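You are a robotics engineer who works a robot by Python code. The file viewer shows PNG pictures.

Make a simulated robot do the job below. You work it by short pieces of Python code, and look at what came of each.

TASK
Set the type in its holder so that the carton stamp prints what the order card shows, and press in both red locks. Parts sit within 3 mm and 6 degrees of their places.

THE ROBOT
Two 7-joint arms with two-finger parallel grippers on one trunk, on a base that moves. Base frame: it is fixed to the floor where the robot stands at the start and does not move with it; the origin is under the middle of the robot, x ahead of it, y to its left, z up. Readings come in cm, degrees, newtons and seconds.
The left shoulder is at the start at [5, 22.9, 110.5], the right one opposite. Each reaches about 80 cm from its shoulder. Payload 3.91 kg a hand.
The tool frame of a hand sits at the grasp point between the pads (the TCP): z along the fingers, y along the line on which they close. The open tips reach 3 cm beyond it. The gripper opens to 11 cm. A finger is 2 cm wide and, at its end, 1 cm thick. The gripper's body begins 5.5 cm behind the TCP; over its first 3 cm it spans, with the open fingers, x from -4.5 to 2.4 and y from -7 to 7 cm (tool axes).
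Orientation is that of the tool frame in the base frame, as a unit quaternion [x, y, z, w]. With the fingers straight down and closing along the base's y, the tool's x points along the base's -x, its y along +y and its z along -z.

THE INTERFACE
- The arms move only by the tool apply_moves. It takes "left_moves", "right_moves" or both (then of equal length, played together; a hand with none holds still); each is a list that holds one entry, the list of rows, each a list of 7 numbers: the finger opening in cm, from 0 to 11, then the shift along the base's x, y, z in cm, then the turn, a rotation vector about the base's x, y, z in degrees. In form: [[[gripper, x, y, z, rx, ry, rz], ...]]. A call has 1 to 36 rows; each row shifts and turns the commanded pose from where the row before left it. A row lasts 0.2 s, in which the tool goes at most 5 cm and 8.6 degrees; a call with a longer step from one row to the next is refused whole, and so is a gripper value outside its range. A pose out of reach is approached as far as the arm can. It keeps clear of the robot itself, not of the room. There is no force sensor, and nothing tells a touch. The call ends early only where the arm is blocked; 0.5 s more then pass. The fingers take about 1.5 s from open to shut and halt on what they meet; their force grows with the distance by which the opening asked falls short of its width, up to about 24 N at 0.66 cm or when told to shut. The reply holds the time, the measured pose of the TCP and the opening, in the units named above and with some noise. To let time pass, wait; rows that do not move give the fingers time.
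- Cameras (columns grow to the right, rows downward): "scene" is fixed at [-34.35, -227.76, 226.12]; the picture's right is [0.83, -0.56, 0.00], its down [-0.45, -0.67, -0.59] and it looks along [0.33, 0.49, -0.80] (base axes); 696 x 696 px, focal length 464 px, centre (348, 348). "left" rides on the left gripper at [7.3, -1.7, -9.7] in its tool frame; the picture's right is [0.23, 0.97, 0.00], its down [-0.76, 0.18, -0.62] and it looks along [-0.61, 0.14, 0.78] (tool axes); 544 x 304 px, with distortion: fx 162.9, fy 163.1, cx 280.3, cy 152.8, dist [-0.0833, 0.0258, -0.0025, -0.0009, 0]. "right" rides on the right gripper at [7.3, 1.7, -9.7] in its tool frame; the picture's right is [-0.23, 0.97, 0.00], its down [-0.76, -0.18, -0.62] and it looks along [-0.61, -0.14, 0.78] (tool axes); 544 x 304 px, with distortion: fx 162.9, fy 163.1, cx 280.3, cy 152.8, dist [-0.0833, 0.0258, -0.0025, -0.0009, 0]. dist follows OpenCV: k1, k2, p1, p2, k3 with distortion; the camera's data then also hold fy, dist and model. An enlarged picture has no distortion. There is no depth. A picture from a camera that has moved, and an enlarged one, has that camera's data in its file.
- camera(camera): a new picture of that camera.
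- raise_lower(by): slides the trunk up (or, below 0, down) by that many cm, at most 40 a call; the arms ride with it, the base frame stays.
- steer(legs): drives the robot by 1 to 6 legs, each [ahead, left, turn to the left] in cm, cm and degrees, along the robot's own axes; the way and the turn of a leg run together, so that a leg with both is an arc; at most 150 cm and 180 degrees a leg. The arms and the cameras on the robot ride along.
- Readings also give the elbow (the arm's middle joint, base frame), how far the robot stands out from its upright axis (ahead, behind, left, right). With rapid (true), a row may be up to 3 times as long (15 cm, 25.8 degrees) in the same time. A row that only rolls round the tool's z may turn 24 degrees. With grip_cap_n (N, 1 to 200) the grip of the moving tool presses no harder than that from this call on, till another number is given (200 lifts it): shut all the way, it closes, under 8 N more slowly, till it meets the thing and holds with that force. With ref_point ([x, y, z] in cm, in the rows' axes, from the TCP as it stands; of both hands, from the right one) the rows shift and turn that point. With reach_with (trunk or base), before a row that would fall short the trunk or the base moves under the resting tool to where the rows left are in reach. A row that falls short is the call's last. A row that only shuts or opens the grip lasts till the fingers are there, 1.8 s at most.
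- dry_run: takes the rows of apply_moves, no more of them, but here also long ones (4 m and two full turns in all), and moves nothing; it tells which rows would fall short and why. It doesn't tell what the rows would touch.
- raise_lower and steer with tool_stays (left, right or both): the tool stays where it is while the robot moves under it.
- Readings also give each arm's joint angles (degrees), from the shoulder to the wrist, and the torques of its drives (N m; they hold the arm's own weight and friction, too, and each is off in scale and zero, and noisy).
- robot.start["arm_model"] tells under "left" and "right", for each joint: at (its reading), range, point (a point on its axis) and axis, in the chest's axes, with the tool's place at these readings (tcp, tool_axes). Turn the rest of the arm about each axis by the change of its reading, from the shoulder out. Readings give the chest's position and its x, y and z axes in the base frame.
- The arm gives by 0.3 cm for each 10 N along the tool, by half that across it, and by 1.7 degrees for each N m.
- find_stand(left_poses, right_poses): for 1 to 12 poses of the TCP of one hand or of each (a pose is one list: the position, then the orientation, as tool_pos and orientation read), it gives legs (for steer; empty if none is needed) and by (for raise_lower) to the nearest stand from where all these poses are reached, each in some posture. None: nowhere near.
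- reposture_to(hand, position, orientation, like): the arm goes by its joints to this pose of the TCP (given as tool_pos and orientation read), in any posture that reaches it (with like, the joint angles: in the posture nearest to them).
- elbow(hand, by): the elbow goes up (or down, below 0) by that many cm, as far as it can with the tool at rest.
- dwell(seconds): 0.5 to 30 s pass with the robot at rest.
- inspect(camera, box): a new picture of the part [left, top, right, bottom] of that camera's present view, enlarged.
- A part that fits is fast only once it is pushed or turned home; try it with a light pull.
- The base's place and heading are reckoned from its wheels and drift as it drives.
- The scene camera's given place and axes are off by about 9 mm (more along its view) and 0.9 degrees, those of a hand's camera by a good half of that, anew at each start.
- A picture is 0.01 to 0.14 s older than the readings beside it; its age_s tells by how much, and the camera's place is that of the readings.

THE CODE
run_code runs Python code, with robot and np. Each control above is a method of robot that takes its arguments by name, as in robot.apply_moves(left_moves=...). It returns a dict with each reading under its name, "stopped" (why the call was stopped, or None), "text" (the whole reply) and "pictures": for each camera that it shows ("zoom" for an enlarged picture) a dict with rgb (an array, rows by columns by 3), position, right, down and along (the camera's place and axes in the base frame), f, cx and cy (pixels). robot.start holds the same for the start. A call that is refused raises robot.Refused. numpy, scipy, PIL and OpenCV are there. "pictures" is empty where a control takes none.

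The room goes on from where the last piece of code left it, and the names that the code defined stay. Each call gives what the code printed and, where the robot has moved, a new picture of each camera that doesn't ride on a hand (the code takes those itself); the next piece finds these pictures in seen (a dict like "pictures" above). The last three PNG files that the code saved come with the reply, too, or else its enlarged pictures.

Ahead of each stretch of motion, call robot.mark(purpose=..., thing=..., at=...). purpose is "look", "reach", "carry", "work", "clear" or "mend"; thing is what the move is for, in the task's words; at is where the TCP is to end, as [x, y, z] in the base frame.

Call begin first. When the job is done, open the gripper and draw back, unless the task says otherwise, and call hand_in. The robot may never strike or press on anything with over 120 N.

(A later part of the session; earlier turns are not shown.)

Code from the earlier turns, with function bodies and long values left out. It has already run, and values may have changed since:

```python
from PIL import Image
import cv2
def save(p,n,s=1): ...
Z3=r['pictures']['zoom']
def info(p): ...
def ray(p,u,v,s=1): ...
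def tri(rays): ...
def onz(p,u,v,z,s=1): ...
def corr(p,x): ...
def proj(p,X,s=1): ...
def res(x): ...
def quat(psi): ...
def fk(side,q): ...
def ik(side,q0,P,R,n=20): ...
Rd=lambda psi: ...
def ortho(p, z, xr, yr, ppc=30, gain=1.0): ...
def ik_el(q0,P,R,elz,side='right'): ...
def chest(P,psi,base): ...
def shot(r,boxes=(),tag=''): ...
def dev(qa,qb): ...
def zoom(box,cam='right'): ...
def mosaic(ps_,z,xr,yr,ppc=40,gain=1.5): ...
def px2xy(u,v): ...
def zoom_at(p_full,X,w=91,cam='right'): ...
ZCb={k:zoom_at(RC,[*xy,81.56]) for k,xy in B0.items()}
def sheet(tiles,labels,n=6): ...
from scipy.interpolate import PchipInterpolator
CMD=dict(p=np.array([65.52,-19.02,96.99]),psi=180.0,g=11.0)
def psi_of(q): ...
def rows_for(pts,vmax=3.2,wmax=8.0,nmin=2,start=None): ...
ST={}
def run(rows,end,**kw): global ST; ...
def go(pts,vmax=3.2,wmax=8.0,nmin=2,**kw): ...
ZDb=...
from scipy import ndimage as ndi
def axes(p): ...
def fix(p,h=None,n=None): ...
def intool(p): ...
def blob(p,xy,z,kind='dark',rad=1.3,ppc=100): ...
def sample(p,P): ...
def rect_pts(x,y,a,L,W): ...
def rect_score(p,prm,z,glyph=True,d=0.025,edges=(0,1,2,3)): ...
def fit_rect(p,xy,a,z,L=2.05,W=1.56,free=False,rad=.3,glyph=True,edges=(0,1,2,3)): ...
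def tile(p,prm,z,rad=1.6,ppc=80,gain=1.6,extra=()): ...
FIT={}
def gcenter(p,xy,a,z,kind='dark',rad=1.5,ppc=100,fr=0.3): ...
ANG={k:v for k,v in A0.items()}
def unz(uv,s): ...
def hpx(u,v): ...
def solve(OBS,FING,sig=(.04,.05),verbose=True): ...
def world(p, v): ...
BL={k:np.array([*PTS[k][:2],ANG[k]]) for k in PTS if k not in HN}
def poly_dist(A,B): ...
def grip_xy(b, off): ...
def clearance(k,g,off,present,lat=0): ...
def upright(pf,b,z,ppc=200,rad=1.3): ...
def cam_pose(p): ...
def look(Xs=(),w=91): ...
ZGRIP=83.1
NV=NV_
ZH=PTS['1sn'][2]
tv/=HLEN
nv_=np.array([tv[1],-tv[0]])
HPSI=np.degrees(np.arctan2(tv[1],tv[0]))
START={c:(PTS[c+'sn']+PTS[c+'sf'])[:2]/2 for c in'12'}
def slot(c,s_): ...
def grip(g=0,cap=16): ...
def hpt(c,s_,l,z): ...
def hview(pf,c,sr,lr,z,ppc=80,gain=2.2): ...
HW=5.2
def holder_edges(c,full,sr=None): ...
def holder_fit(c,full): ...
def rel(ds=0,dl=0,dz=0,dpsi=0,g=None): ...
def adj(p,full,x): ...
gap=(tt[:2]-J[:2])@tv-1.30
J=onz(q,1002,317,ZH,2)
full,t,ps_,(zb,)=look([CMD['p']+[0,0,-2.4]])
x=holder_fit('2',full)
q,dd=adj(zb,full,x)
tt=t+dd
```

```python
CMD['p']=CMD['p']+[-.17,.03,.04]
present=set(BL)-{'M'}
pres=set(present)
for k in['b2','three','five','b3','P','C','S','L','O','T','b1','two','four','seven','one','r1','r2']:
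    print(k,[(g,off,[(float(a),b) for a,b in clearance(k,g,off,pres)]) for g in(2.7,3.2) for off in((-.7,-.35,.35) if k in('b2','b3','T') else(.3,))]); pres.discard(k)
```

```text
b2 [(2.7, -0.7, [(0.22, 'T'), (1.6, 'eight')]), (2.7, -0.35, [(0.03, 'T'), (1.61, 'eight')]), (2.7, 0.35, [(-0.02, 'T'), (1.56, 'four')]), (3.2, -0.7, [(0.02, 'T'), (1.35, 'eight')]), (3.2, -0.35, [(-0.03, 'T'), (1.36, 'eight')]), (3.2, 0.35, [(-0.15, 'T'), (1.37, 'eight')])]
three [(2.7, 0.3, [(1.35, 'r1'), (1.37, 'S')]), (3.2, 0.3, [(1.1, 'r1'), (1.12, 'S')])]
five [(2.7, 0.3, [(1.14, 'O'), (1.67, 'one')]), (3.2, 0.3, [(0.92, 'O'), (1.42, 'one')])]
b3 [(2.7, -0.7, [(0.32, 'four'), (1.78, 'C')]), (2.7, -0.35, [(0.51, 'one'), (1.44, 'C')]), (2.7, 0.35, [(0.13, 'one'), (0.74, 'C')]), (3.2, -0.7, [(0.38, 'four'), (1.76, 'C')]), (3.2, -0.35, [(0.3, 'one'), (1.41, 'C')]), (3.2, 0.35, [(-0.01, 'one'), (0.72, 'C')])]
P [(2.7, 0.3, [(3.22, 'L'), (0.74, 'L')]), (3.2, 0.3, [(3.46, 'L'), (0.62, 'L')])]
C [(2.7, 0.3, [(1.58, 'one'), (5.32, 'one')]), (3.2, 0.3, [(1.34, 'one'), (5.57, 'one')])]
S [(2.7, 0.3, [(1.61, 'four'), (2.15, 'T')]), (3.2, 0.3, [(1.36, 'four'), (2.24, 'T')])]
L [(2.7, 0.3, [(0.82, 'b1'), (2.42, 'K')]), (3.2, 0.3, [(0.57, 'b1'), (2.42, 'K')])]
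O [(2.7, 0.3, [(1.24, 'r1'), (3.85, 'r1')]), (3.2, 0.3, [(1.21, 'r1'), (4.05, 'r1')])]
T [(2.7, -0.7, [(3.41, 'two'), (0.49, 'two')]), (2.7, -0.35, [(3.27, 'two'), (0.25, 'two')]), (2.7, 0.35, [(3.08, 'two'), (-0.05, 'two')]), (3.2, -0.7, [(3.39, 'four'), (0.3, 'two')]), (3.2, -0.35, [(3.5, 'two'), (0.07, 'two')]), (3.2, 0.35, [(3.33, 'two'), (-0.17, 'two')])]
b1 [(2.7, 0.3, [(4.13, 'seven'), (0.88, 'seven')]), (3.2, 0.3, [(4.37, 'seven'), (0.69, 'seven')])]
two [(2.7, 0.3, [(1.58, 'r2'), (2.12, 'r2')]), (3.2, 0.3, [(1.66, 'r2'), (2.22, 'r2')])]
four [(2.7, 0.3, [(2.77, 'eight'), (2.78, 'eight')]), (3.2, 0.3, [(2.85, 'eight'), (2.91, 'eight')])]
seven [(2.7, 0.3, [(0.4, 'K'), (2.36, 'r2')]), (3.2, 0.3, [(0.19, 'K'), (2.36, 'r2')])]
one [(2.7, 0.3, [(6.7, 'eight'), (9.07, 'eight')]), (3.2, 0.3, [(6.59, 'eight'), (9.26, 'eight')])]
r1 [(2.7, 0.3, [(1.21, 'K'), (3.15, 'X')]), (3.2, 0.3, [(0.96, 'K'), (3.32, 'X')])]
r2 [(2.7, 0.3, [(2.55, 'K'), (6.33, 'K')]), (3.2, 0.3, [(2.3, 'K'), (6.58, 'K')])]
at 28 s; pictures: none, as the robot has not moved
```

```python
def rows_for(pts,vmax=3.6,wmax=8.0,nmin=2,start=None):
    st=start or CMD
    W=np.array([[*st['p'],st['psi'],st['g']]]+[list(p[:5]) for p in pts],float)
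    dm=np.array([p[5] if len(p)>5 else .6 for p in pts])
    d=np.maximum(np.linalg.norm(np.diff(W[:,:3],axis=0),axis=1)/vmax,np.abs(np.diff(W[:,3]))/wmax); d=np.maximum(d,dm)
    t=np.r_[0,np.cumsum(d)]; f=PchipInterpolator(t,W,axis=0) if len(W)>2 else (lambda u: W[0]+np.outer(u/t[-1],W[1]-W[0]))
    n=max(nmin,int(np.ceil(t[-1])))
    while True:
        w=np.minimum(np.minimum(np.arange(n)+1,n-np.arange(n))/1.5,1.0) if n>2 else np.ones(n)
        u=np.r_[0,np.cumsum(w)]/w.sum()*t[-1]; S=f(u); D=np.diff(S,axis=0)
        if np.linalg.norm(D[:,:3],axis=1).max()<=min(vmax*1.3,4.9) and np.abs(D[:,3]).max()<=8.55: break
        n+=1
    return [[float(np.clip(S[i+1,4],0,11)),*map(float,D[i,:3]),0.,0.,float(D[i,3])] for i in range(n)],W[-1]
def path(xy,psi,g,zend,zup,zdown,zt=87.5):
    p0=CMD['p'].copy(); a0=CMD['psi']; g0=CMD['g']; xy=np.array(xy)
    m=lambda f,z,fa,gg:(*(p0[:2]*(1-f)+xy*f),z,a0*(1-fa)+psi*fa,gg)
    pts=[(*m(0,zup,0,g0),2.0),(*m(.12,zt,.13,g0),1.5),m(.5,zt+.3,.53,(g0+g)/2),m(.9,zt-.3,.93,g),(*m(1,zdown,1,g),2.0)]
    if zend<zdown-.01: pts.append((*m(1,zend,1,g),max(1.0,(zdown-zend)/.8)))
    return pts
def go_checked(pts,**kw):
    rows,end=rows_for(pts); d=robot.dry_run(right_moves=[rows])['text']
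    assert d.startswith('every row'),d
    return run(rows,end,**kw)
def box_overlay(p,b,z0,z1,L=2.17,W=1.59,gain=1.8,im=None,col=(0,255,0),s=2):
    if im is None: im=np.clip(cv2.resize(p['rgb'].astype(np.float32),None,fx=s,fy=s,interpolation=cv2.INTER_CUBIC)*gain,0,255).astype(np.uint8)
    C=rect_pts(*b[:3],L,W)
    for z in(z0,z1):
        uv=proj(p,np.c_[C,np.full(4,z)],s); cv2.polylines(im,[(uv*16).astype(np.int32)],True,col,1,cv2.LINE_AA,4)
    return im
b=BL['b1']; xy=grip_xy(b,.3); psi=b[2]+90
robot.mark(purpose='reach',thing='blue spacer',at=[*map(float,xy),ZGRIP])
go_checked(path(xy,psi,3.1,85.4,84.9,85.4))
full,t,ps_,(zb,)=look([[*b[:2],81.2]])
Image.fromarray(box_overlay(fix(zb),b,78.92,81.2)).save('a.png')
```

```text
t 32.3 pos [78.33, -4.6, 85.41] err [0.12 0.02 0.01] psi 191.36 tilt [-0.1  -0.13] g 3.12 q [66.2, 1.1, -73.7, 41.1, 62.8, -82.0, 27.1] el [53.89, -21.53, 109.27] stop None
cam-tcp [78.25 -4.63 85.44] minus cmd [ 0.05 -0.01  0.04] psi 191.39 tilt [-0.22 -0.16]
at 32 s; pictures: scene, a.png
```

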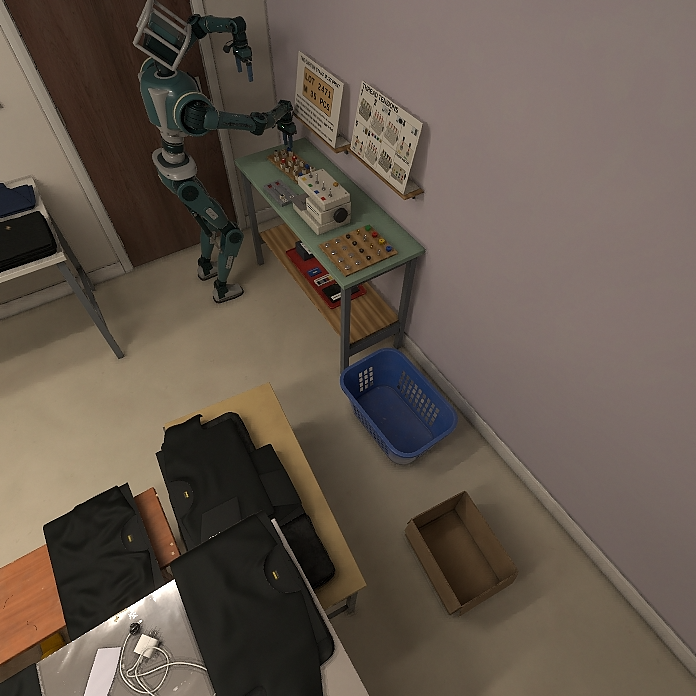

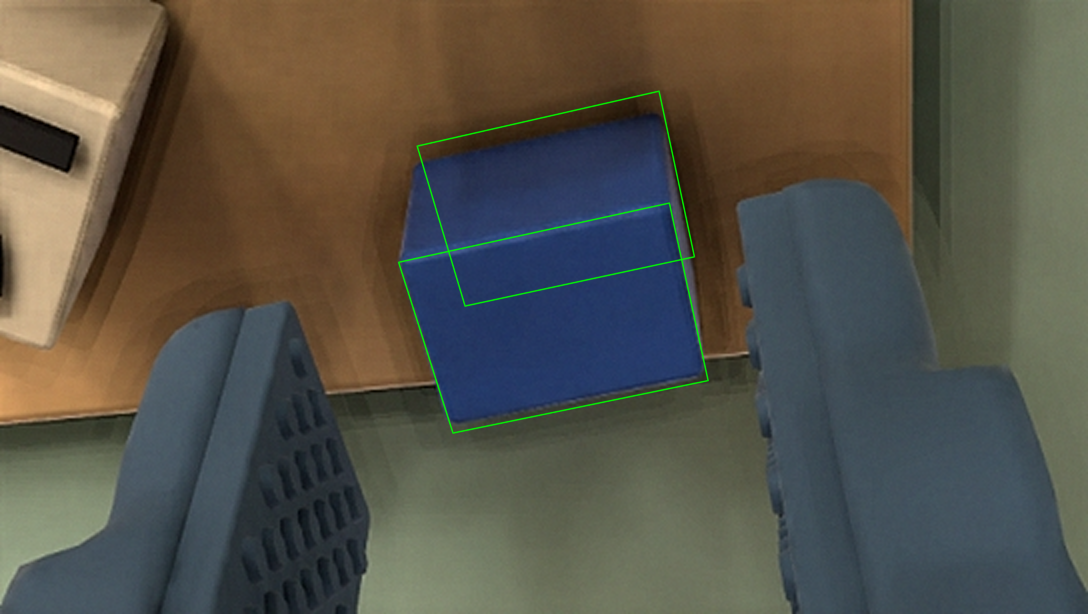

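```python
pt=fix(intool(zb)); zf=t[2]-78.92
B_=[onz(pt,*uv,zf-.03,2) for uv in((414,168),(660,114))]; print(np.round(B_,2))
o,d=ray(pt,400,262,2); T_=o+d*(B_[0][0]-o[0])/d[0]; print(T_.round(2),'top z',t[2]-T_[2])
print([onz(pt,*uv,T_[2],2).round(2) for uv in((400,262),(665,205),(453,423),(703,372))])
tiles=[]
for zt,dx in((81.0,0.08),(80.9,.12)):
    bb=BL['b1']+[dx,0,0]
    tiles.append(cv2.resize(box_overlay(fix(zb),bb,78.92,zt),(816,460))); 
    p=zoom_at(world(Z3,'S'),[0,0,0]) if False else None
    tiles.append(cv2.resize(box_overlay(fix(ZDb['b1'],None,NV['D']),bb,78.92,zt,gain=2.5),(816,460)))
sheet(tiles,['']*4,2).save('a.png')
```

```text
[[ 0.33 -1.12  6.49]
 [ 0.32  1.09  6.49]]
[ 0.33 -1.12  4.65] top z 80.78983843007325
[array([ 0.33, -1.12,  4.65]), array([0.32, 1.06, 4.65]), array([-1.21, -1.11,  4.65]), array([-1.22,  1.07,  4.65])]
at 32 s; pictures: a.png
```

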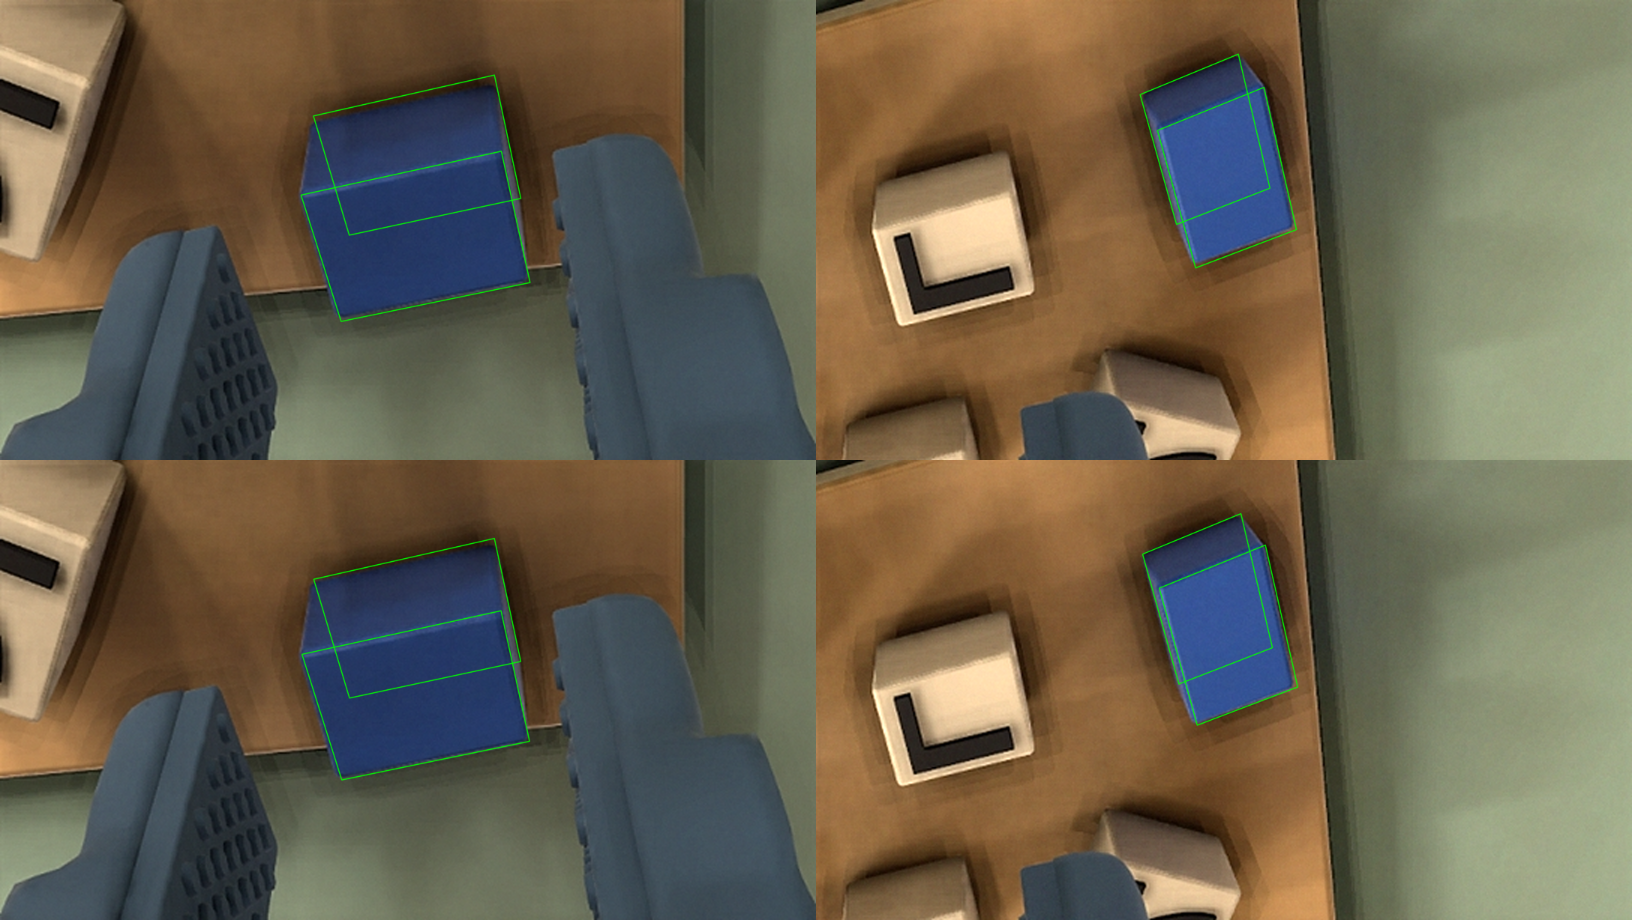

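```python
ZSP=80.88
for k in('b2','b3'):
    pf=fix(ZCb[k],None,NV['C']); X=onz(pf,*proj(FIT['C',k][1],np.r_[FIT['C',k][2][:2],81.5]),ZSP)
    prm,sc=fit_rect(pf,X[:2],ANG[k],ZSP,free=True,glyph=False,rad=.06); print(k,prm.round(2)); BL[k]=prm[:3]
WALL=-.07; PITCH=1.595
def toolx(): return np.array([np.cos(np.radians(CMD['psi'])),np.sin(np.radians(CMD['psi']))])
def carry(name,c,n,off,psi,zg,gap=.4):
    d=slot(c,WALL+n*PITCH+.8+gap+off)
    robot.mark(purpose='carry',thing=name,at=[*map(float,slot(c,WALL+n*PITCH+.8+off)),zg])
    go_checked(path(d,psi,0,zg+1.42,zg+2.7,zg+2.9,zt=zg+4.2))
def bottom_edge(full,zb_):
    """tool x of the held part's front bottom edge, and its left corner's tool y"""
    t,R=cam_pose(full); p=zoom_at(fix(full),t+[0,0,-2.6]); pt=fix(intool(p))
    xs=np.arange(2.6,-1.2,-.01); Y,X=np.meshgrid(np.linspace(-.6,.5,25),xs)
    v=sample(pt,np.stack([X,Y,np.full_like(X,zb_)],-1)).mean(1)
    ch=np.log(v+4); ch=ch-ch.mean(1,keepdims=True); m=np.linalg.norm(ch-np.median(ch[:30],0),axis=1)
    i=np.argmax(m>.05); top=m[i+8:i+25].mean(); j=i-8+np.argmax(m[i-8:]>top/2)
    return xs[j],p
def measure(c,zb_):
    full,t,ps_,_=look(); x=holder_fit(c,full); q,dd=adj(full,full,x); tt=t+dd
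    R=cam_pose(full)[1]; xb,p=bottom_edge(full,zb_); sg=1 if R[1,0]>0 else -1
    s_=np.mean([(v[:2]-START[c])@tv for v in(t,np.array(ST['right_tool_pos']),CMD['p'])])
    tip=R@np.array([xb-.8,0,zb_]); l=(tt[:2]+tip[:2]-START[c])@nv_+x[1]*0
    sb=s_+tip[:2]@tv
    M=dict(full=full,t=tt,s=s_,l=l,sb=sb,xb=xb,zbot=tt[2]-zb_,yaw=(ps_-HPSI+np.degrees(x[1])+90)%180-90,p=p,x=x)
    print('part: centre s %.2f  l %.3f  bottom z %.2f  yaw %.2f  front edge in tool %.2f | tcp s %.2f z %.2f'%(sb,l,M['zbot'],M['yaw'],xb,s_,tt[2]))
    im=box_overlay(fix(intool(p)),[xb-.795,0,90],zb_,zb_,gain=2.2); Image.fromarray(im).save('a.png')
    return M
xy=CMD['p'][:2]-.1*toolx()
go([(*xy,83.12,CMD['psi'],3.1)],vmax=1.0)
r=grip(); assert 1.8<r['right_grip_width']<2.4
present.discard('b1')
carry('blue spacer','2',1,.35,HPSI,83.12)
M=measure('2',4.2)
```

```text
b2 [ 78.59 -24.72  93.58   2.12   1.6 ]
b3 [ 71.71 -29.67  89.77   2.13   1.56]
t 33.2 pos [78.41, -4.52, 83.08] err [ 0.11  0.08 -0.04] psi 191.25 tilt [-0.1  -0.13] g 3.12 q [64.8, -1.1, -73.8, 35.8, 62.1, -78.9, 24.8] el [53.64, -20.69, 108.75] stop None
t 34.2 pos [78.4, -4.49, 83.05] err [ 0.1   0.11 -0.07] psi 191.25 tilt [-0.1  -0.13] g 2.13 q [64.7, -1.1, -73.8, 35.8, 62.0, -78.9, 24.8] el [53.64, -20.69, 108.75] stop None
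t 38.8 pos [53.56, -39.62, 84.6] err [0.1  0.1  0.06] psi 92.11 tilt [ 0.   -0.16] g 2.12 q [30.3, 80.5, -60.1, 112.5, 69.5, -66.9, 121.8] el [29.58, -52.96, 116.01] stop None
cam-tcp [ 53.39 -39.66  84.55] minus cmd [-0.07  0.06  0.01] psi 92.05 tilt [-0.07 -0.2 ]
holder: n 11 9 lat -0.068 yaw 0.01 halfwidth 5.213 rms 0.006
part: centre s 2.71  l -0.004  bottom z 80.31  yaw 0.07  front edge in tool 0.40 | tcp s 3.12 z 84.51
at 39 s; pictures: scene, a.png
```

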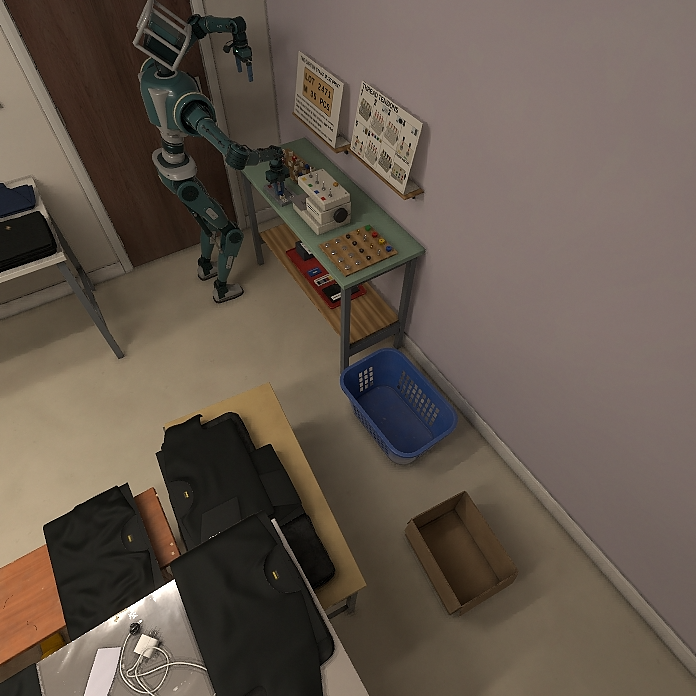

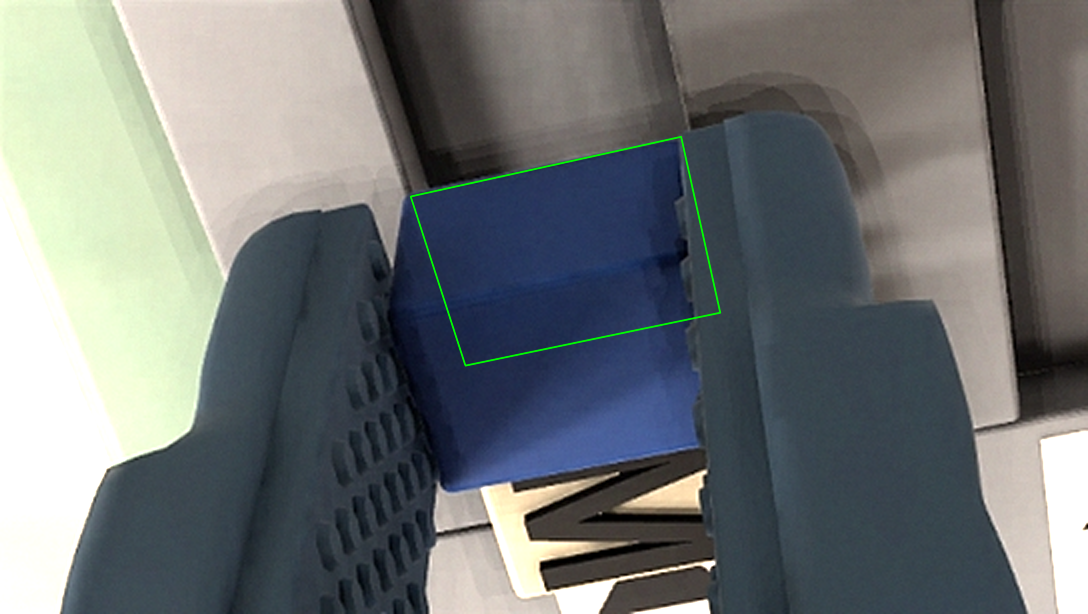

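```python
ZF=78.93
def setdown(name,c,n,M,over=.06,target=None,g=3.1,dl0=None):
    sg=1 if np.sin(np.radians(CMD['psi']))>0 else -1
    dl=-M['l']+(.015*sg if dl0 is None else dl0); dz=ZF-M['zbot']; ds=(WALL+n*PITCH+.8-over if target is None else target)-M['sb']
    dp=-M['yaw'] if abs(M['yaw'])>.3 else 0
    print('dl %.3f dz %.2f ds %.2f'%(dl,dz,ds))
    v=lambda a,b,z,r_=0:[CMD['g'],*map(float,a*tv+b*nv_),float(z),0.,0.,float(r_)]
    rows=[v(0,dl,-.1,dp),v(0,0,-.2),v(0,0,(dz+.3)*.35),v(0,0,(dz+.3)*.4),v(ds*.3,0,(dz+.3)*.25),v(ds*.45,0,0),v(ds*.25,0,0)]
    r=run(rows,rel(ds,dl,dz,dp))
    full,t,ps_,_=look(); x=holder_fit(c,full); q,dd=adj(full,full,x); tt=t+dd
    xb,p=bottom_edge(full,M['t'][2]-M['zbot']); print('down: tcp z %.2f (aim %.2f), front edge %.2f (was %.2f), l %.3f'%(tt[2],M['t'][2]+dz,xb,M['xb'],(tt[:2]-START[c])@nv_))
    save(p,'a.png',2)
    assert abs(tt[2]-(M['t'][2]+dz))<.17 and abs(xb-M['xb'])<.25,'not seated?'
    robot.mark(purpose='clear',thing=name,at=[*map(float,CMD['p'][:2]),86.0])
    grip(g)
    full,t,ps_,(zb,)=look([CMD['p']+[0,0,-2.4]],130); x=holder_fit(c,full); q,dd=adj(zb,full,x)
    s0=(t[:2]-START[c])@tv
    im=hview(q,c,(s0-5,s0+4),(-3,3) ,81.3,150,2.2)
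    for k in range(10):
        u=int((s0+4-(WALL+k*PITCH))*150); cv2.line(im,(u,150),(u,260),(0,255,0),1)
    Image.fromarray(im).save('b.png')
    return full,x
full,x=setdown('blue spacer','2',1,M)
```

```text
dl 0.019 dz -1.38 ds -0.45
t 40.5 pos [53.45, -39.89, 83.22] err [-0.04  0.27  0.06] psi 92.11 tilt [ 0.   -0.16] g 2.12 q [29.2, 79.5, -60.7, 110.5, 68.6, -65.2, 121.0] el [30.29, -52.86, 115.68] stop None
cam-tcp [ 53.44 -40.12  83.19] minus cmd [-0.05  0.04  0.03] psi 92.13 tilt [ 0.05 -0.21]
holder: n 11 9 lat -0.013 yaw 0.07 halfwidth 5.214 rms 0.005
down: tcp z 83.15 (aim 83.13), front edge 0.41 (was 0.40), l -0.018
t 41.1 pos [53.47, -39.89, 83.23] err [-0.02  0.27  0.07] psi 91.94 tilt [ 0.   -0.16] g 3.1 q [29.2, 79.5, -60.7, 110.5, 68.6, -65.2, 121.0] el [30.29, -52.86, 115.68] stop None
cam-tcp [ 53.46 -40.13  83.21] minus cmd [-0.03  0.03  0.05] psi 92.12 tilt [ 0.07 -0.23]
holder: n 11 9 lat -0.021 yaw 0.01 halfwidth 5.219 rms 0.006
at 41 s; pictures: scene, a.png, b.png
```

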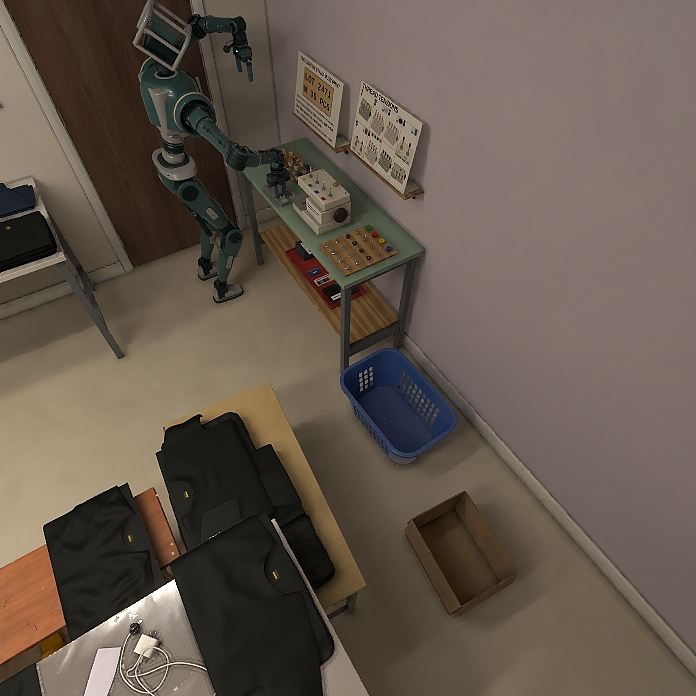

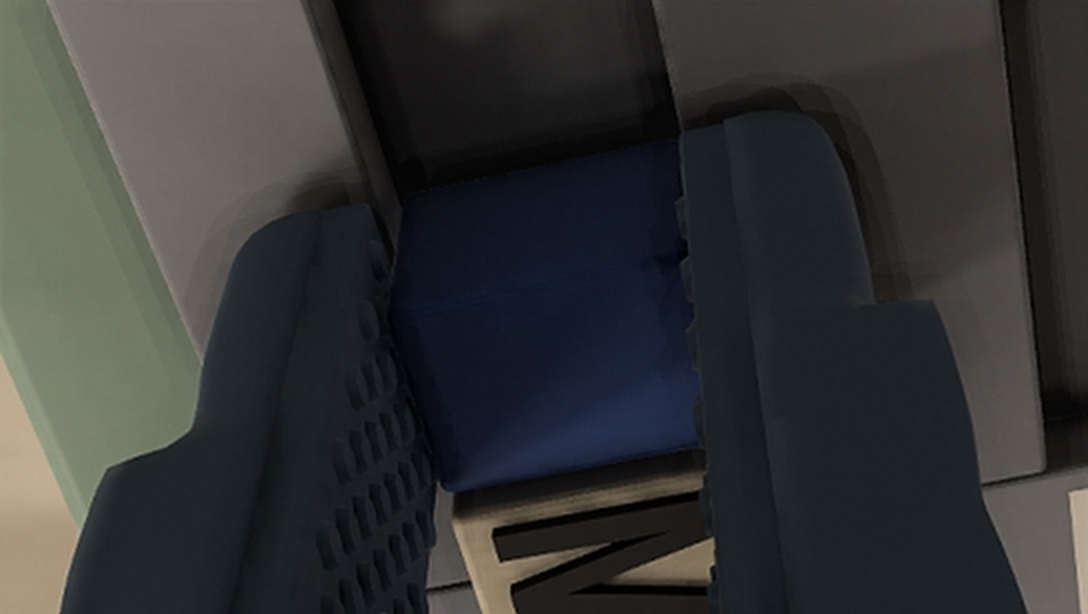

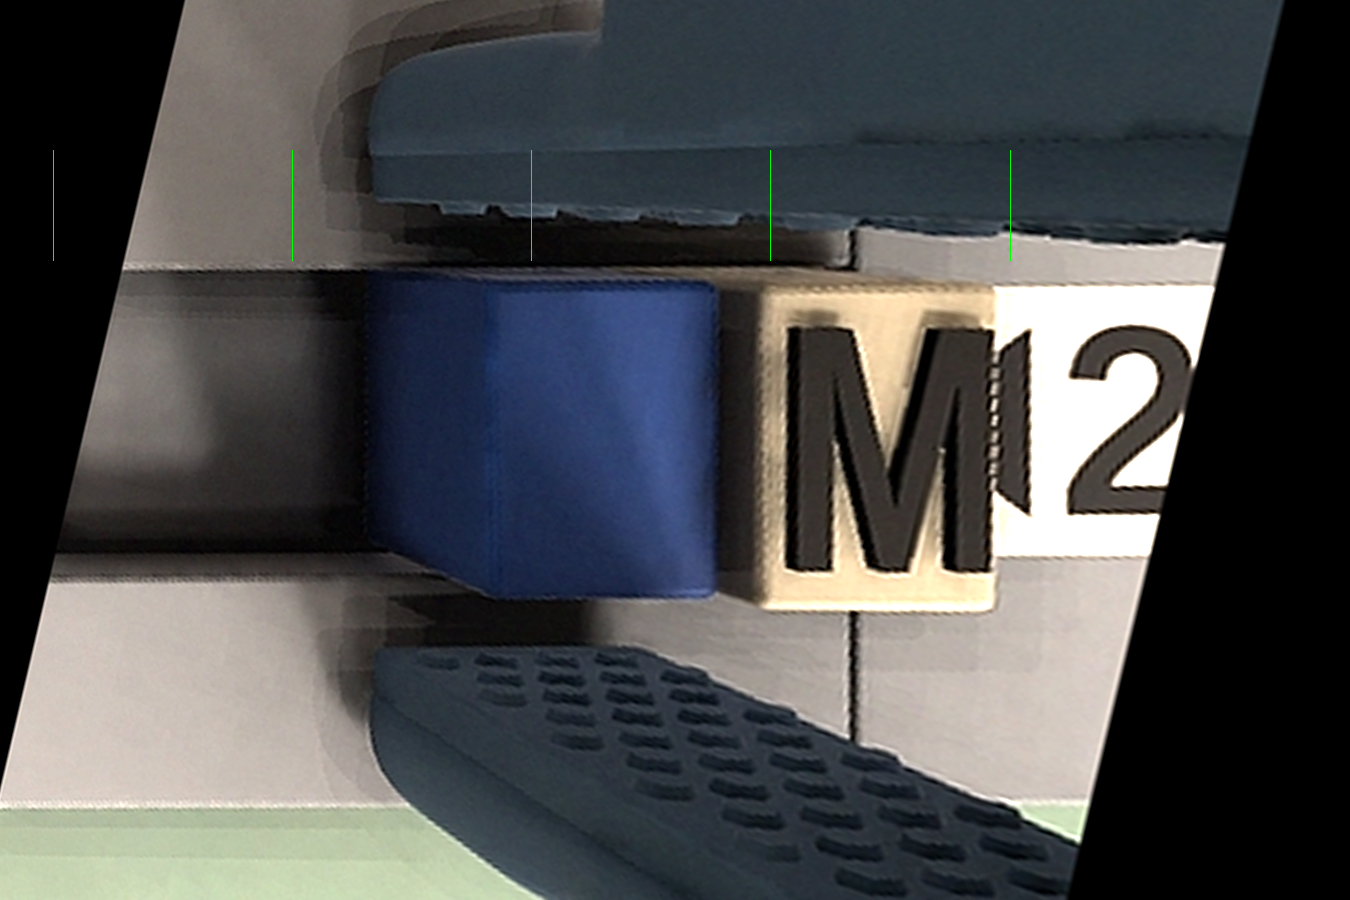

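```python
NAME=dict(three='type 3',five='type 5',two='type 2',four='type 4',seven='type 7',one='type 1',b1='blue spacer',b2='blue spacer',b3='blue spacer',r1='red lock',r2='red lock')
def nm(k): return NAME.get(k,'type '+k)
def pick(k,flip=False,off=.33,g=3.2,zg=83.25,pause=False):
    b=BL[k]; xy=grip_xy(b,off); psi=(b[2]+90+(180 if flip else 0))%360
    print(k,'psi',round(psi,1),'clear',[(float(a),o) for a,o in clearance(k,g,off,present)])
    robot.mark(purpose='reach',thing=nm(k),at=[*map(float,xy),zg])
    go_checked(path(xy,psi,g,85.3 if pause else zg,85.0,85.3))
    if not pause: close(k)
def close(k):
    full,t,ps_,(zb,)=look([CMD['p']+[0,0,-2.4]]); save(zb,'c.png',1.5)
    r=grip(); assert 1.95<r['right_grip_width']<2.25,'grip?'
    present.discard(k)
pick('three')
carry('type 3','2',2,.33,HPSI,83.25)
M=measure('2',4.3)
```

```text
three psi 197.0 clear [(1.1, 'r1'), (1.12, 'S')]
t 45.8 pos [71.92, -17.79, 83.32] err [0.05 0.01 0.07] psi 197.02 tilt [-0.26  0.19] g 3.1 q [56.8, 30.1, -72.3, 76.0, 62.8, -83.0, 26.1] el [48.99, -36.86, 107.09] stop None
cam-tcp [ 71.85 -17.82  83.3 ] minus cmd [-0.02 -0.01  0.05] psi 196.97 tilt [-0.16  0.05]
t 46.8 pos [71.91, -17.78, 83.32] err [0.04 0.02 0.07] psi 197.02 tilt [-0.26  0.19] g 2.13 q [56.8, 30.1, -72.3, 76.0, 62.8, -83.0, 26.1] el [48.99, -36.86, 107.09] stop None
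t 51.4 pos [53.45, -38.0, 84.57] err [ 0.04  0.14 -0.1 ] psi 92.11 tilt [ 0.09 -0.24] g 2.13 q [27.1, 78.6, -56.5, 114.1, 67.4, -68.8, 124.1] el [30.04, -52.7, 115.42] stop None
cam-tcp [ 53.46 -38.07  84.55] minus cmd [ 0.05  0.07 -0.12] psi 92.34 tilt [-0.08 -0.18]
holder: n 11 9 lat 0.094 yaw 0.21 halfwidth 5.185 rms 0.006
part: centre s 4.24  l -0.045  bottom z 80.30  yaw 0.17  front edge in tool 0.33 | tcp s 4.72 z 84.60
at 51 s; pictures: scene, c.png, a.png
```

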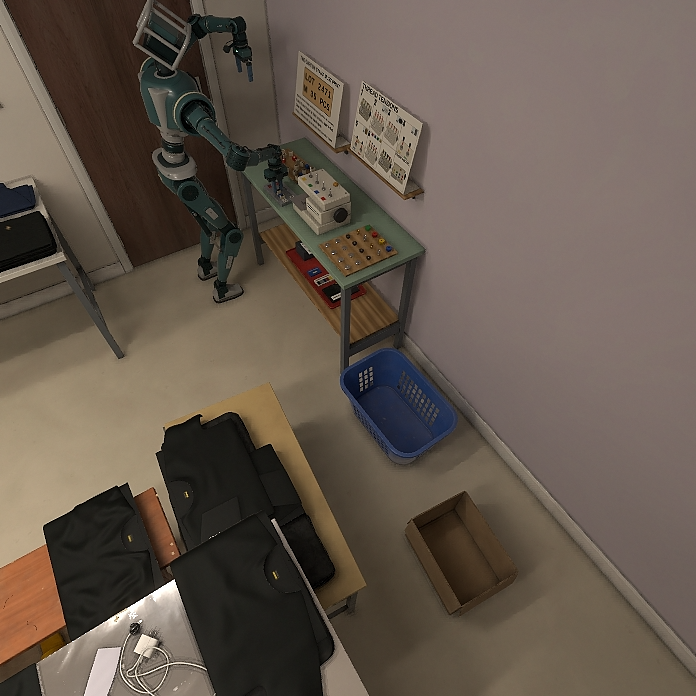

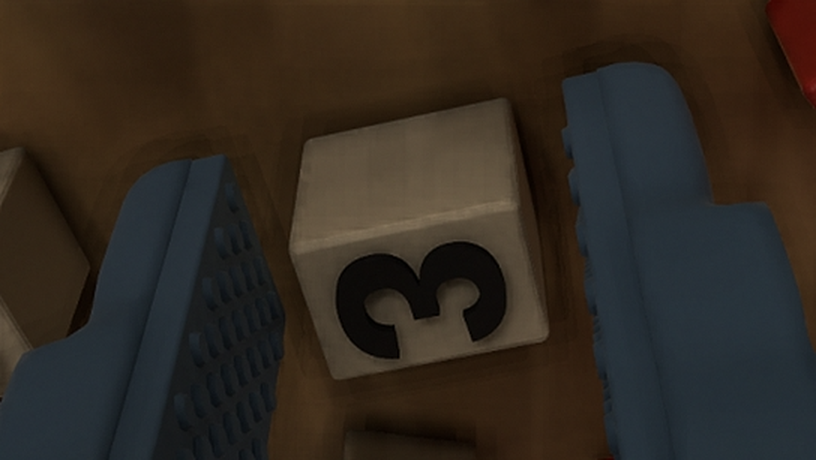

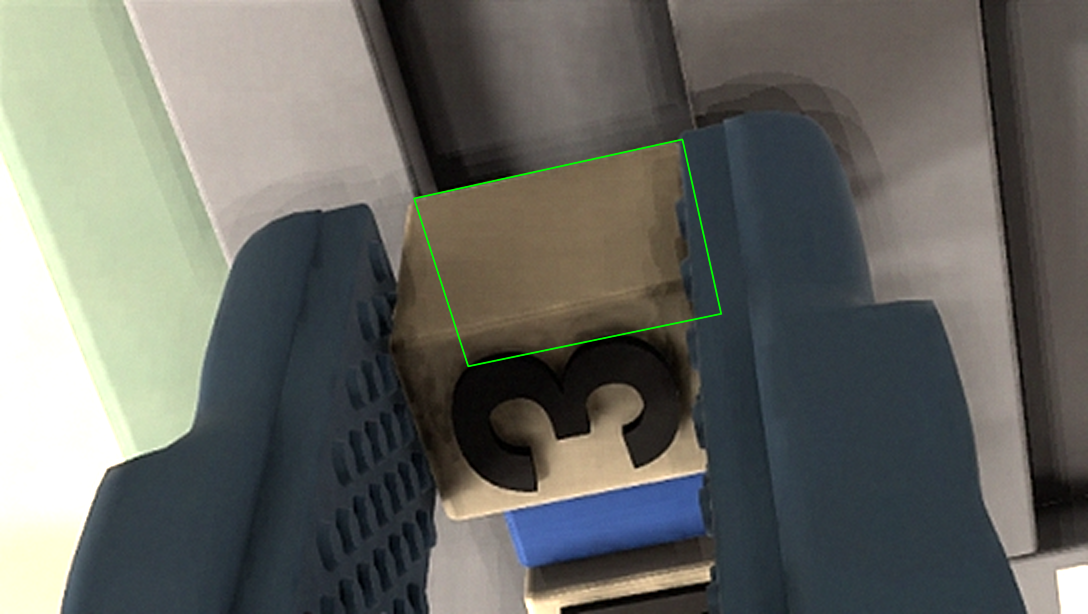

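```python
full,x=setdown('type 3','2',2,M)
pick('five')
carry('type 5','2',3,.33,HPSI,83.25)
M=measure('2',4.3)
```

```text
dl 0.060 dz -1.37 ds -0.38
t 53.1 pos [53.59, -38.49, 83.38] err [0.11 0.02 0.08] psi 92.11 tilt [ 0.09 -0.24] g 2.13 q [26.2, 77.4, -57.1, 112.0, 66.4, -67.5, 123.3] el [30.24, -52.8, 114.46] stop None
cam-tcp [ 53.45 -38.39  83.31] minus cmd [-0.03  0.12  0.01] psi 92.15 tilt [-0.07 -0.15]
holder: n 11 9 lat 0.001 yaw -0.08 halfwidth 5.221 rms 0.004
down: tcp z 83.26 (aim 83.23), front edge 1.02 (was 0.33), l 0.040
Traceback (most recent call last):
  File "code48", line 2, in <module>
    full,x=setdown('type 3','2',2,M)
           ~~~~~~~^^^^^^^^^^^^^^^^^^
  File "code46", line 14, in setdown
    assert abs(tt[2]-(M['t'][2]+dz))<.17 and abs(xb-M['xb'])<.25,'not seated?'
           ^^^^^^^^^^^^^^^^^^^^^^^^^^^^^^^^^^^^^^^^^^^^^^^^^^^^^
AssertionError: not seated?
at 53 s; pictures: scene, a.png
```

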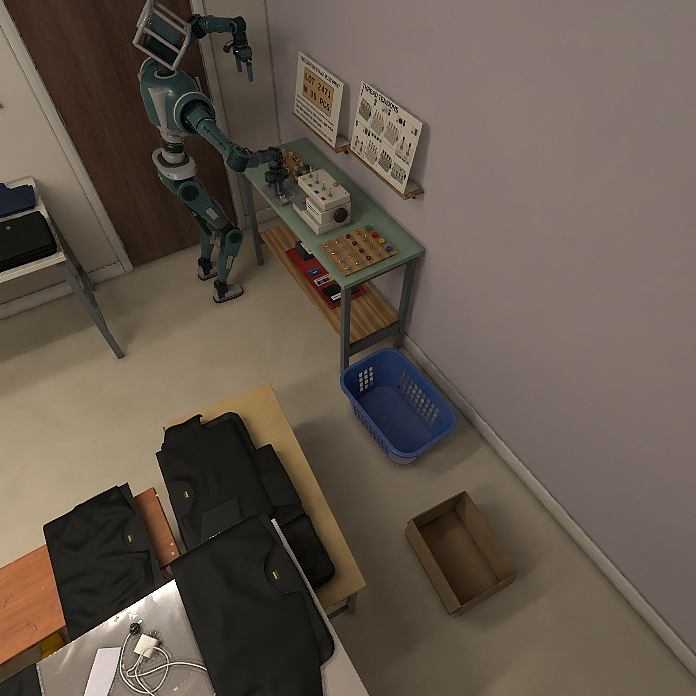

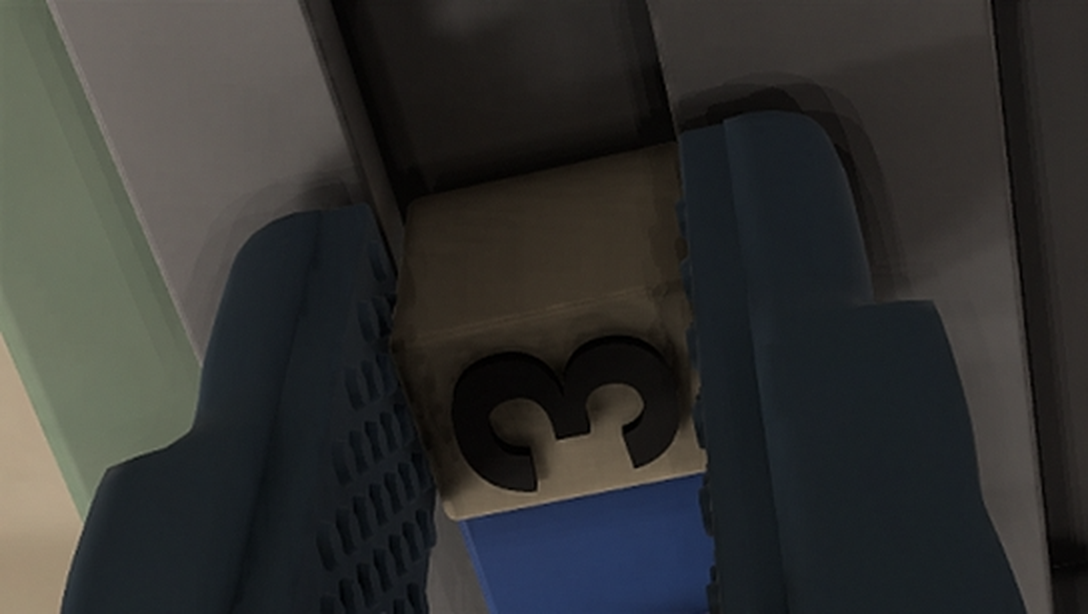

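```python
def edge_x(p,zb_):
    pt=fix(intool(p)); xs=np.arange(2.6,-1.2,-.01); Y,X=np.meshgrid(np.linspace(-.6,.5,25),xs)
    v=sample(pt,np.stack([X,Y,np.full_like(X,zb_)],-1)).mean(1)
    f=np.abs(v[:,0]-1.12*v[:,2]); f=ndi.gaussian_filter1d(f,1.5)
    d=f[10:]-f[:-10]; i=np.argmax(d>min(5,.6*d.max())); i=i+np.argmax(d[i:i+15])
    seg=f[i:i+11]; j=i+np.argmax(seg>(seg[0]+seg[-1])/2)
    return xs[j]
def bottom_edge(full,zb_):
    t,R=cam_pose(full); p=zoom_at(fix(full),t+[0,0,-2.6]); return edge_x(p,zb_),p
full=robot.camera(camera='right')['pictures']['right']; print(edge_x(M['p'],4.3),bottom_edge(full,4.3)[0])
def release(name,c,g=3.1):
    robot.mark(purpose='clear',thing=name,at=[*map(float,CMD['p'][:2]),86.0])
    grip(g)
    full,t,ps_,(zb,)=look([CMD['p']+[0,0,-2.4]],130); x=holder_fit(c,full); q,dd=adj(zb,full,x)
    s0=(t[:2]-START[c])@tv; im=hview(q,c,(s0-5,s0+4),(-2.2,2.2),81.25,130,2.2)
    for k in range(10):
        u=int((s0+4-(WALL+k*PITCH))*130); cv2.line(im,(u,40),(u,140),(0,255,0),1)
    Image.fromarray(im).save('b.png')
def setdown(name,c,n,M,over=.06,target=None,g=3.1,dl0=None,let_go=True):
    sg=1 if np.sin(np.radians(CMD['psi']))>0 else -1
    dl=-M['l']+(.005*sg if dl0 is None else dl0); dz=ZF-M['zbot']; ds=(WALL+n*PITCH+.8-over if target is None else target)-M['sb']
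    dp=-M['yaw'] if abs(M['yaw'])>.3 else 0
    print('dl %.3f dz %.2f ds %.2f'%(dl,dz,ds))
    v=lambda a,b,z,r_=0:[CMD['g'],*map(float,a*tv+b*nv_),float(z),0.,0.,float(r_)]
    k=max(2,int(np.ceil(abs(ds)/.3)))
    rows=[v(0,dl,-.1,dp),v(0,0,-.2),v(0,0,(dz+.3)*.35),v(0,0,(dz+.3)*.4),v(ds*.5/k,0,(dz+.3)*.25)]+[v(ds/k,0,0)]*(k-1)+[v(ds*.5/k,0,0)]
    r=run(rows,rel(ds,dl,dz,dp))
    full,t,ps_,_=look(); x=holder_fit(c,full); q,dd=adj(full,full,x); tt=t+dd
    xb,p=bottom_edge(full,M['t'][2]-M['zbot']); print('down: tcp z %.2f (aim %.2f), front edge %.2f (was %.2f), l %.3f'%(tt[2],M['t'][2]+dz,xb,M['xb'],(tt[:2]-START[c])@nv_))
    ok=abs(tt[2]-(M['t'][2]+dz))<.17 and abs(xb-M['xb'])<.25
    if not ok or not let_go: save(p,'a.png',2)
    assert ok,'not seated?'
    if let_go: release(name,c,g)
release('type 3','2')
pick('five')
carry('type 5','2',3,.33,HPSI,83.25)
M=measure('2',4.3)
```

```text
0.3200000000000487 0.3200000000000487
t 53.7 pos [53.61, -38.5, 83.39] err [0.13 0.01 0.09] psi 92.11 tilt [ 0.09 -0.24] g 3.11 q [26.2, 77.4, -57.1, 112.0, 66.4, -67.5, 123.3] el [30.24, -52.8, 114.46] stop None
cam-tcp [ 53.47 -38.41  83.32] minus cmd [-0.    0.11  0.02] psi 92.14 tilt [-0.06 -0.16]
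holder: n 11 9 lat 0.004 yaw -0.06 halfwidth 5.225 rms 0.007
five psi 212.1 clear [(0.93, 'O'), (1.42, 'one')]
t 58.6 pos [68.04, -21.68, 83.33] err [0.31 0.09 0.08] psi 211.94 tilt [-0.11 -0.03] g 3.11 q [52.8, 40.3, -70.9, 88.4, 62.6, -83.0, 13.1] el [45.47, -41.31, 106.77] stop None
cam-tcp [ 67.8  -21.78  83.28] minus cmd [ 0.07 -0.01  0.03] psi 211.98 tilt [-0.19 -0.06]
t 59.6 pos [68.03, -21.67, 83.33] err [0.3  0.1  0.08] psi 211.94 tilt [-0.03  0.11] g 2.12 q [52.8, 40.3, -70.9, 88.4, 62.6, -83.0, 13.1] el [45.47, -41.31, 106.77] stop None
t 64.8 pos [53.44, -36.5, 84.72] err [0.09 0.05 0.05] psi 91.78 tilt [ 0.24 -0.08] g 2.12 q [25.8, 76.8, -54.5, 115.9, 65.7, -70.8, 127.0] el [30.02, -52.68, 114.24] stop None
cam-tcp [ 53.42 -36.62  84.69] minus cmd [ 0.07 -0.07  0.02] psi 91.72 tilt [0.26 0.05]
holder: n 11 9 lat 0.078 yaw -0.02 halfwidth 5.221 rms 0.005
part: centre s 5.87  l 0.012  bottom z 80.33  yaw -0.21  front edge in tool 0.43 | tcp s 6.24 z 84.63
at 65 s; pictures: scene, b.png, c.png, a.png
```

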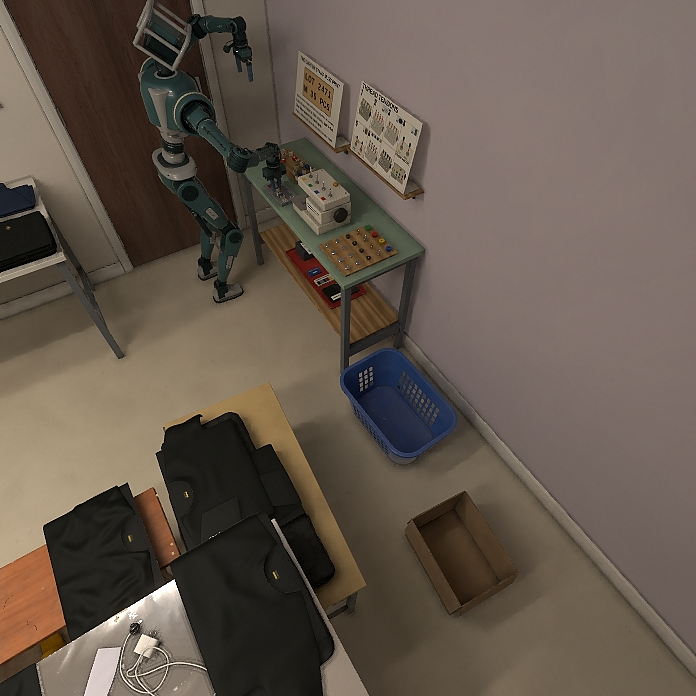

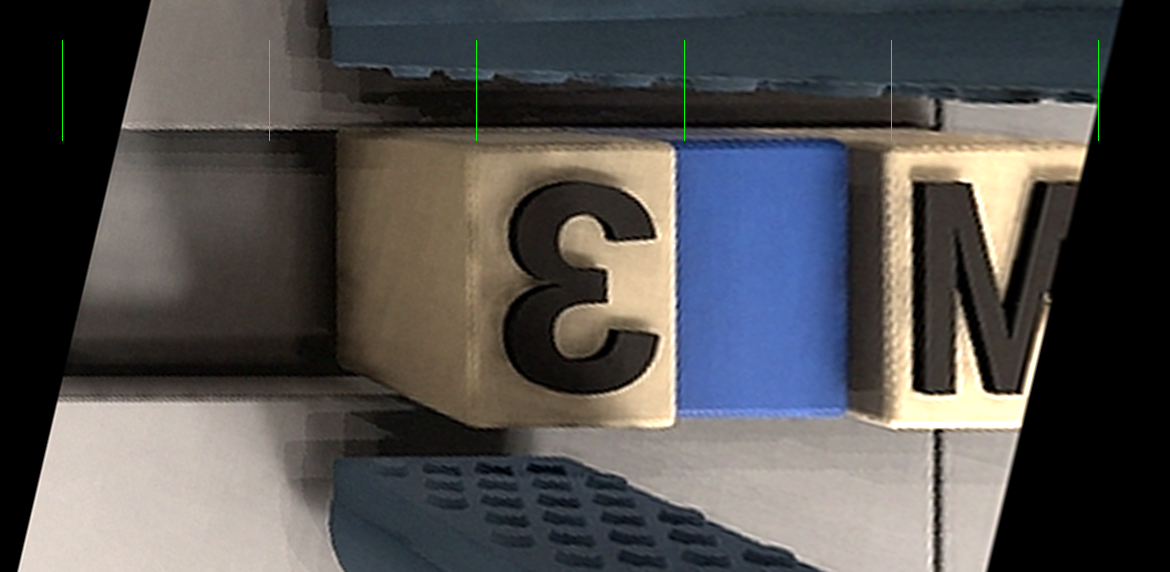

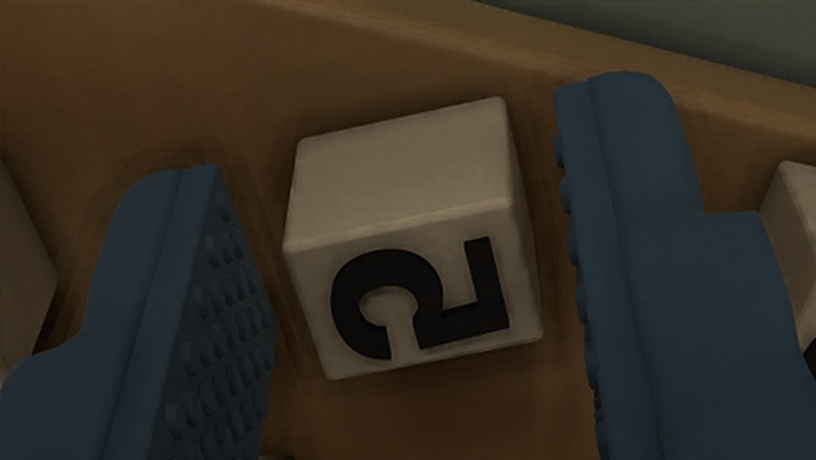

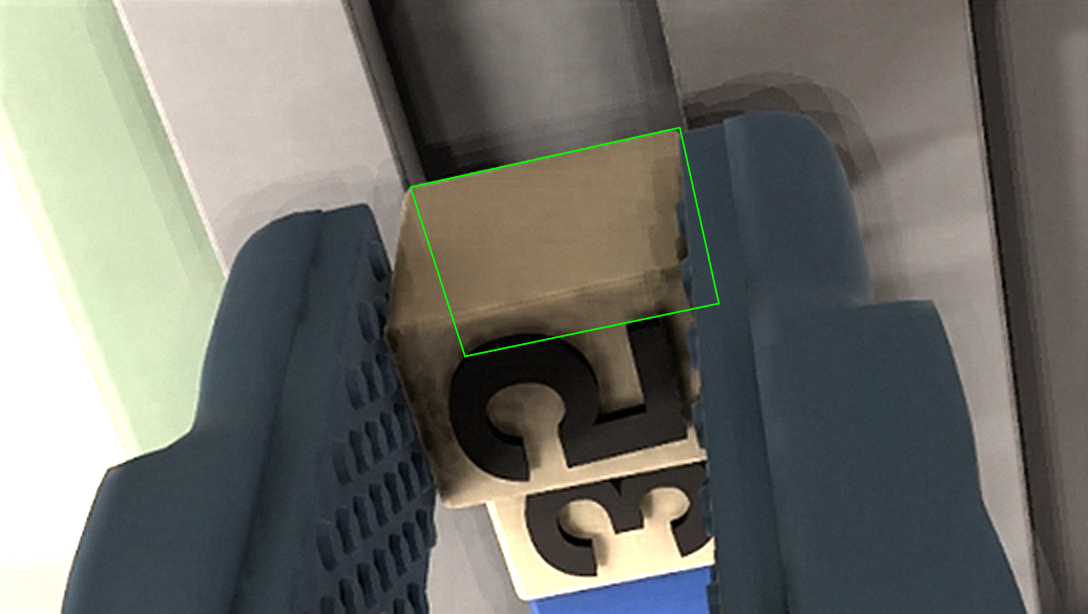

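```python
setdown('type 5','2',3,M)
for off in(-.35,-.45,-.55): print(off,[(float(a),o) for a,o in clearance('b3',2.8,off,present)])
pick('b3',off=-.42,g=2.85,zg=83.15,pause=True)
def check_pick(k,zt,off,g):
    full,t,ps_,(zb,)=look([[*BL[k][:2],80.8]],110); pf=fix(zb)
    im=box_overlay(pf,BL[k],78.92,zt)
    for o in present:
        if o!=k and np.linalg.norm(BL[o][:2]-BL[k][:2])<5: box_overlay(pf,BL[o],*([ZSP]*2 if o[0]=='b' else [81.1]*2 if o[0]=='r' else [81.25]*2),im=im,col=(255,255,0))
    R=cam_pose(full)[1]; ang=np.degrees(np.arctan2(R[1,1],R[0,1]))
    for s_ in(1,-1): box_overlay(pf,[*(t[:2]+s_*R[:2,1]*(g/2+.54)),ang],81.25,81.25,1.08,2.0,im=im,col=(255,0,255))
    Image.fromarray(im).save('a.png'); return full,t,zb
full,t,zb=check_pick('b3',ZSP,-.42,2.85)
```

```text
dl -0.007 dz -1.40 ds -0.41
t 66.4 pos [53.48, -36.86, 83.26] err [ 0.12  0.1  -0.01] psi 91.78 tilt [ 0.24 -0.08] g 2.12 q [24.7, 75.9, -55.2, 113.9, 64.6, -69.1, 126.3] el [30.33, -52.61, 113.77] stop None
cam-tcp [ 53.39 -36.93  83.28] minus cmd [0.03 0.03 0.01] psi 91.78 tilt [0.17 0.11]
holder: n 11 9 lat 0.050 yaw 0.07 halfwidth 5.215 rms 0.005
down: tcp z 83.24 (aim 83.23), front edge 0.42 (was 0.43), l -0.025
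t 67.2 pos [53.47, -36.87, 83.25] err [ 0.11  0.09 -0.02] psi 91.78 tilt [ 0.24 -0.08] g 3.1 q [24.7, 75.9, -55.2, 113.9, 64.6, -69.1, 126.3] el [30.33, -52.61, 113.77] stop None
cam-tcp [ 53.38 -36.94  83.28] minus cmd [0.02 0.02 0.01] psi 91.77 tilt [0.17 0.11]
holder: n 11 9 lat 0.047 yaw 0.11 halfwidth 5.216 rms 0.005
-0.35 [(0.48, 'four'), (1.59, 'C')]
-0.45 [(0.39, 'four'), (1.69, 'C')]
-0.55 [(0.29, 'four'), (1.79, 'C')]
b3 psi 179.8 clear [(0.42, 'four'), (1.65, 'C')]
t 71.1 pos [72.27, -29.59, 85.27] err [ 0.14  0.08 -0.03] psi 179.77 tilt [-0.11  0.  ] g 2.91 q [53.2, 42.4, -62.4, 76.7, 64.3, -85.0, 29.0] el [45.4, -42.42, 108.12] stop None
cam-tcp [ 72.14 -29.64  85.2 ] minus cmd [ 0.01  0.02 -0.1 ] psi 179.97 tilt [-0.16  0.  ]
at 71 s; pictures: scene, b.png, a.png
```

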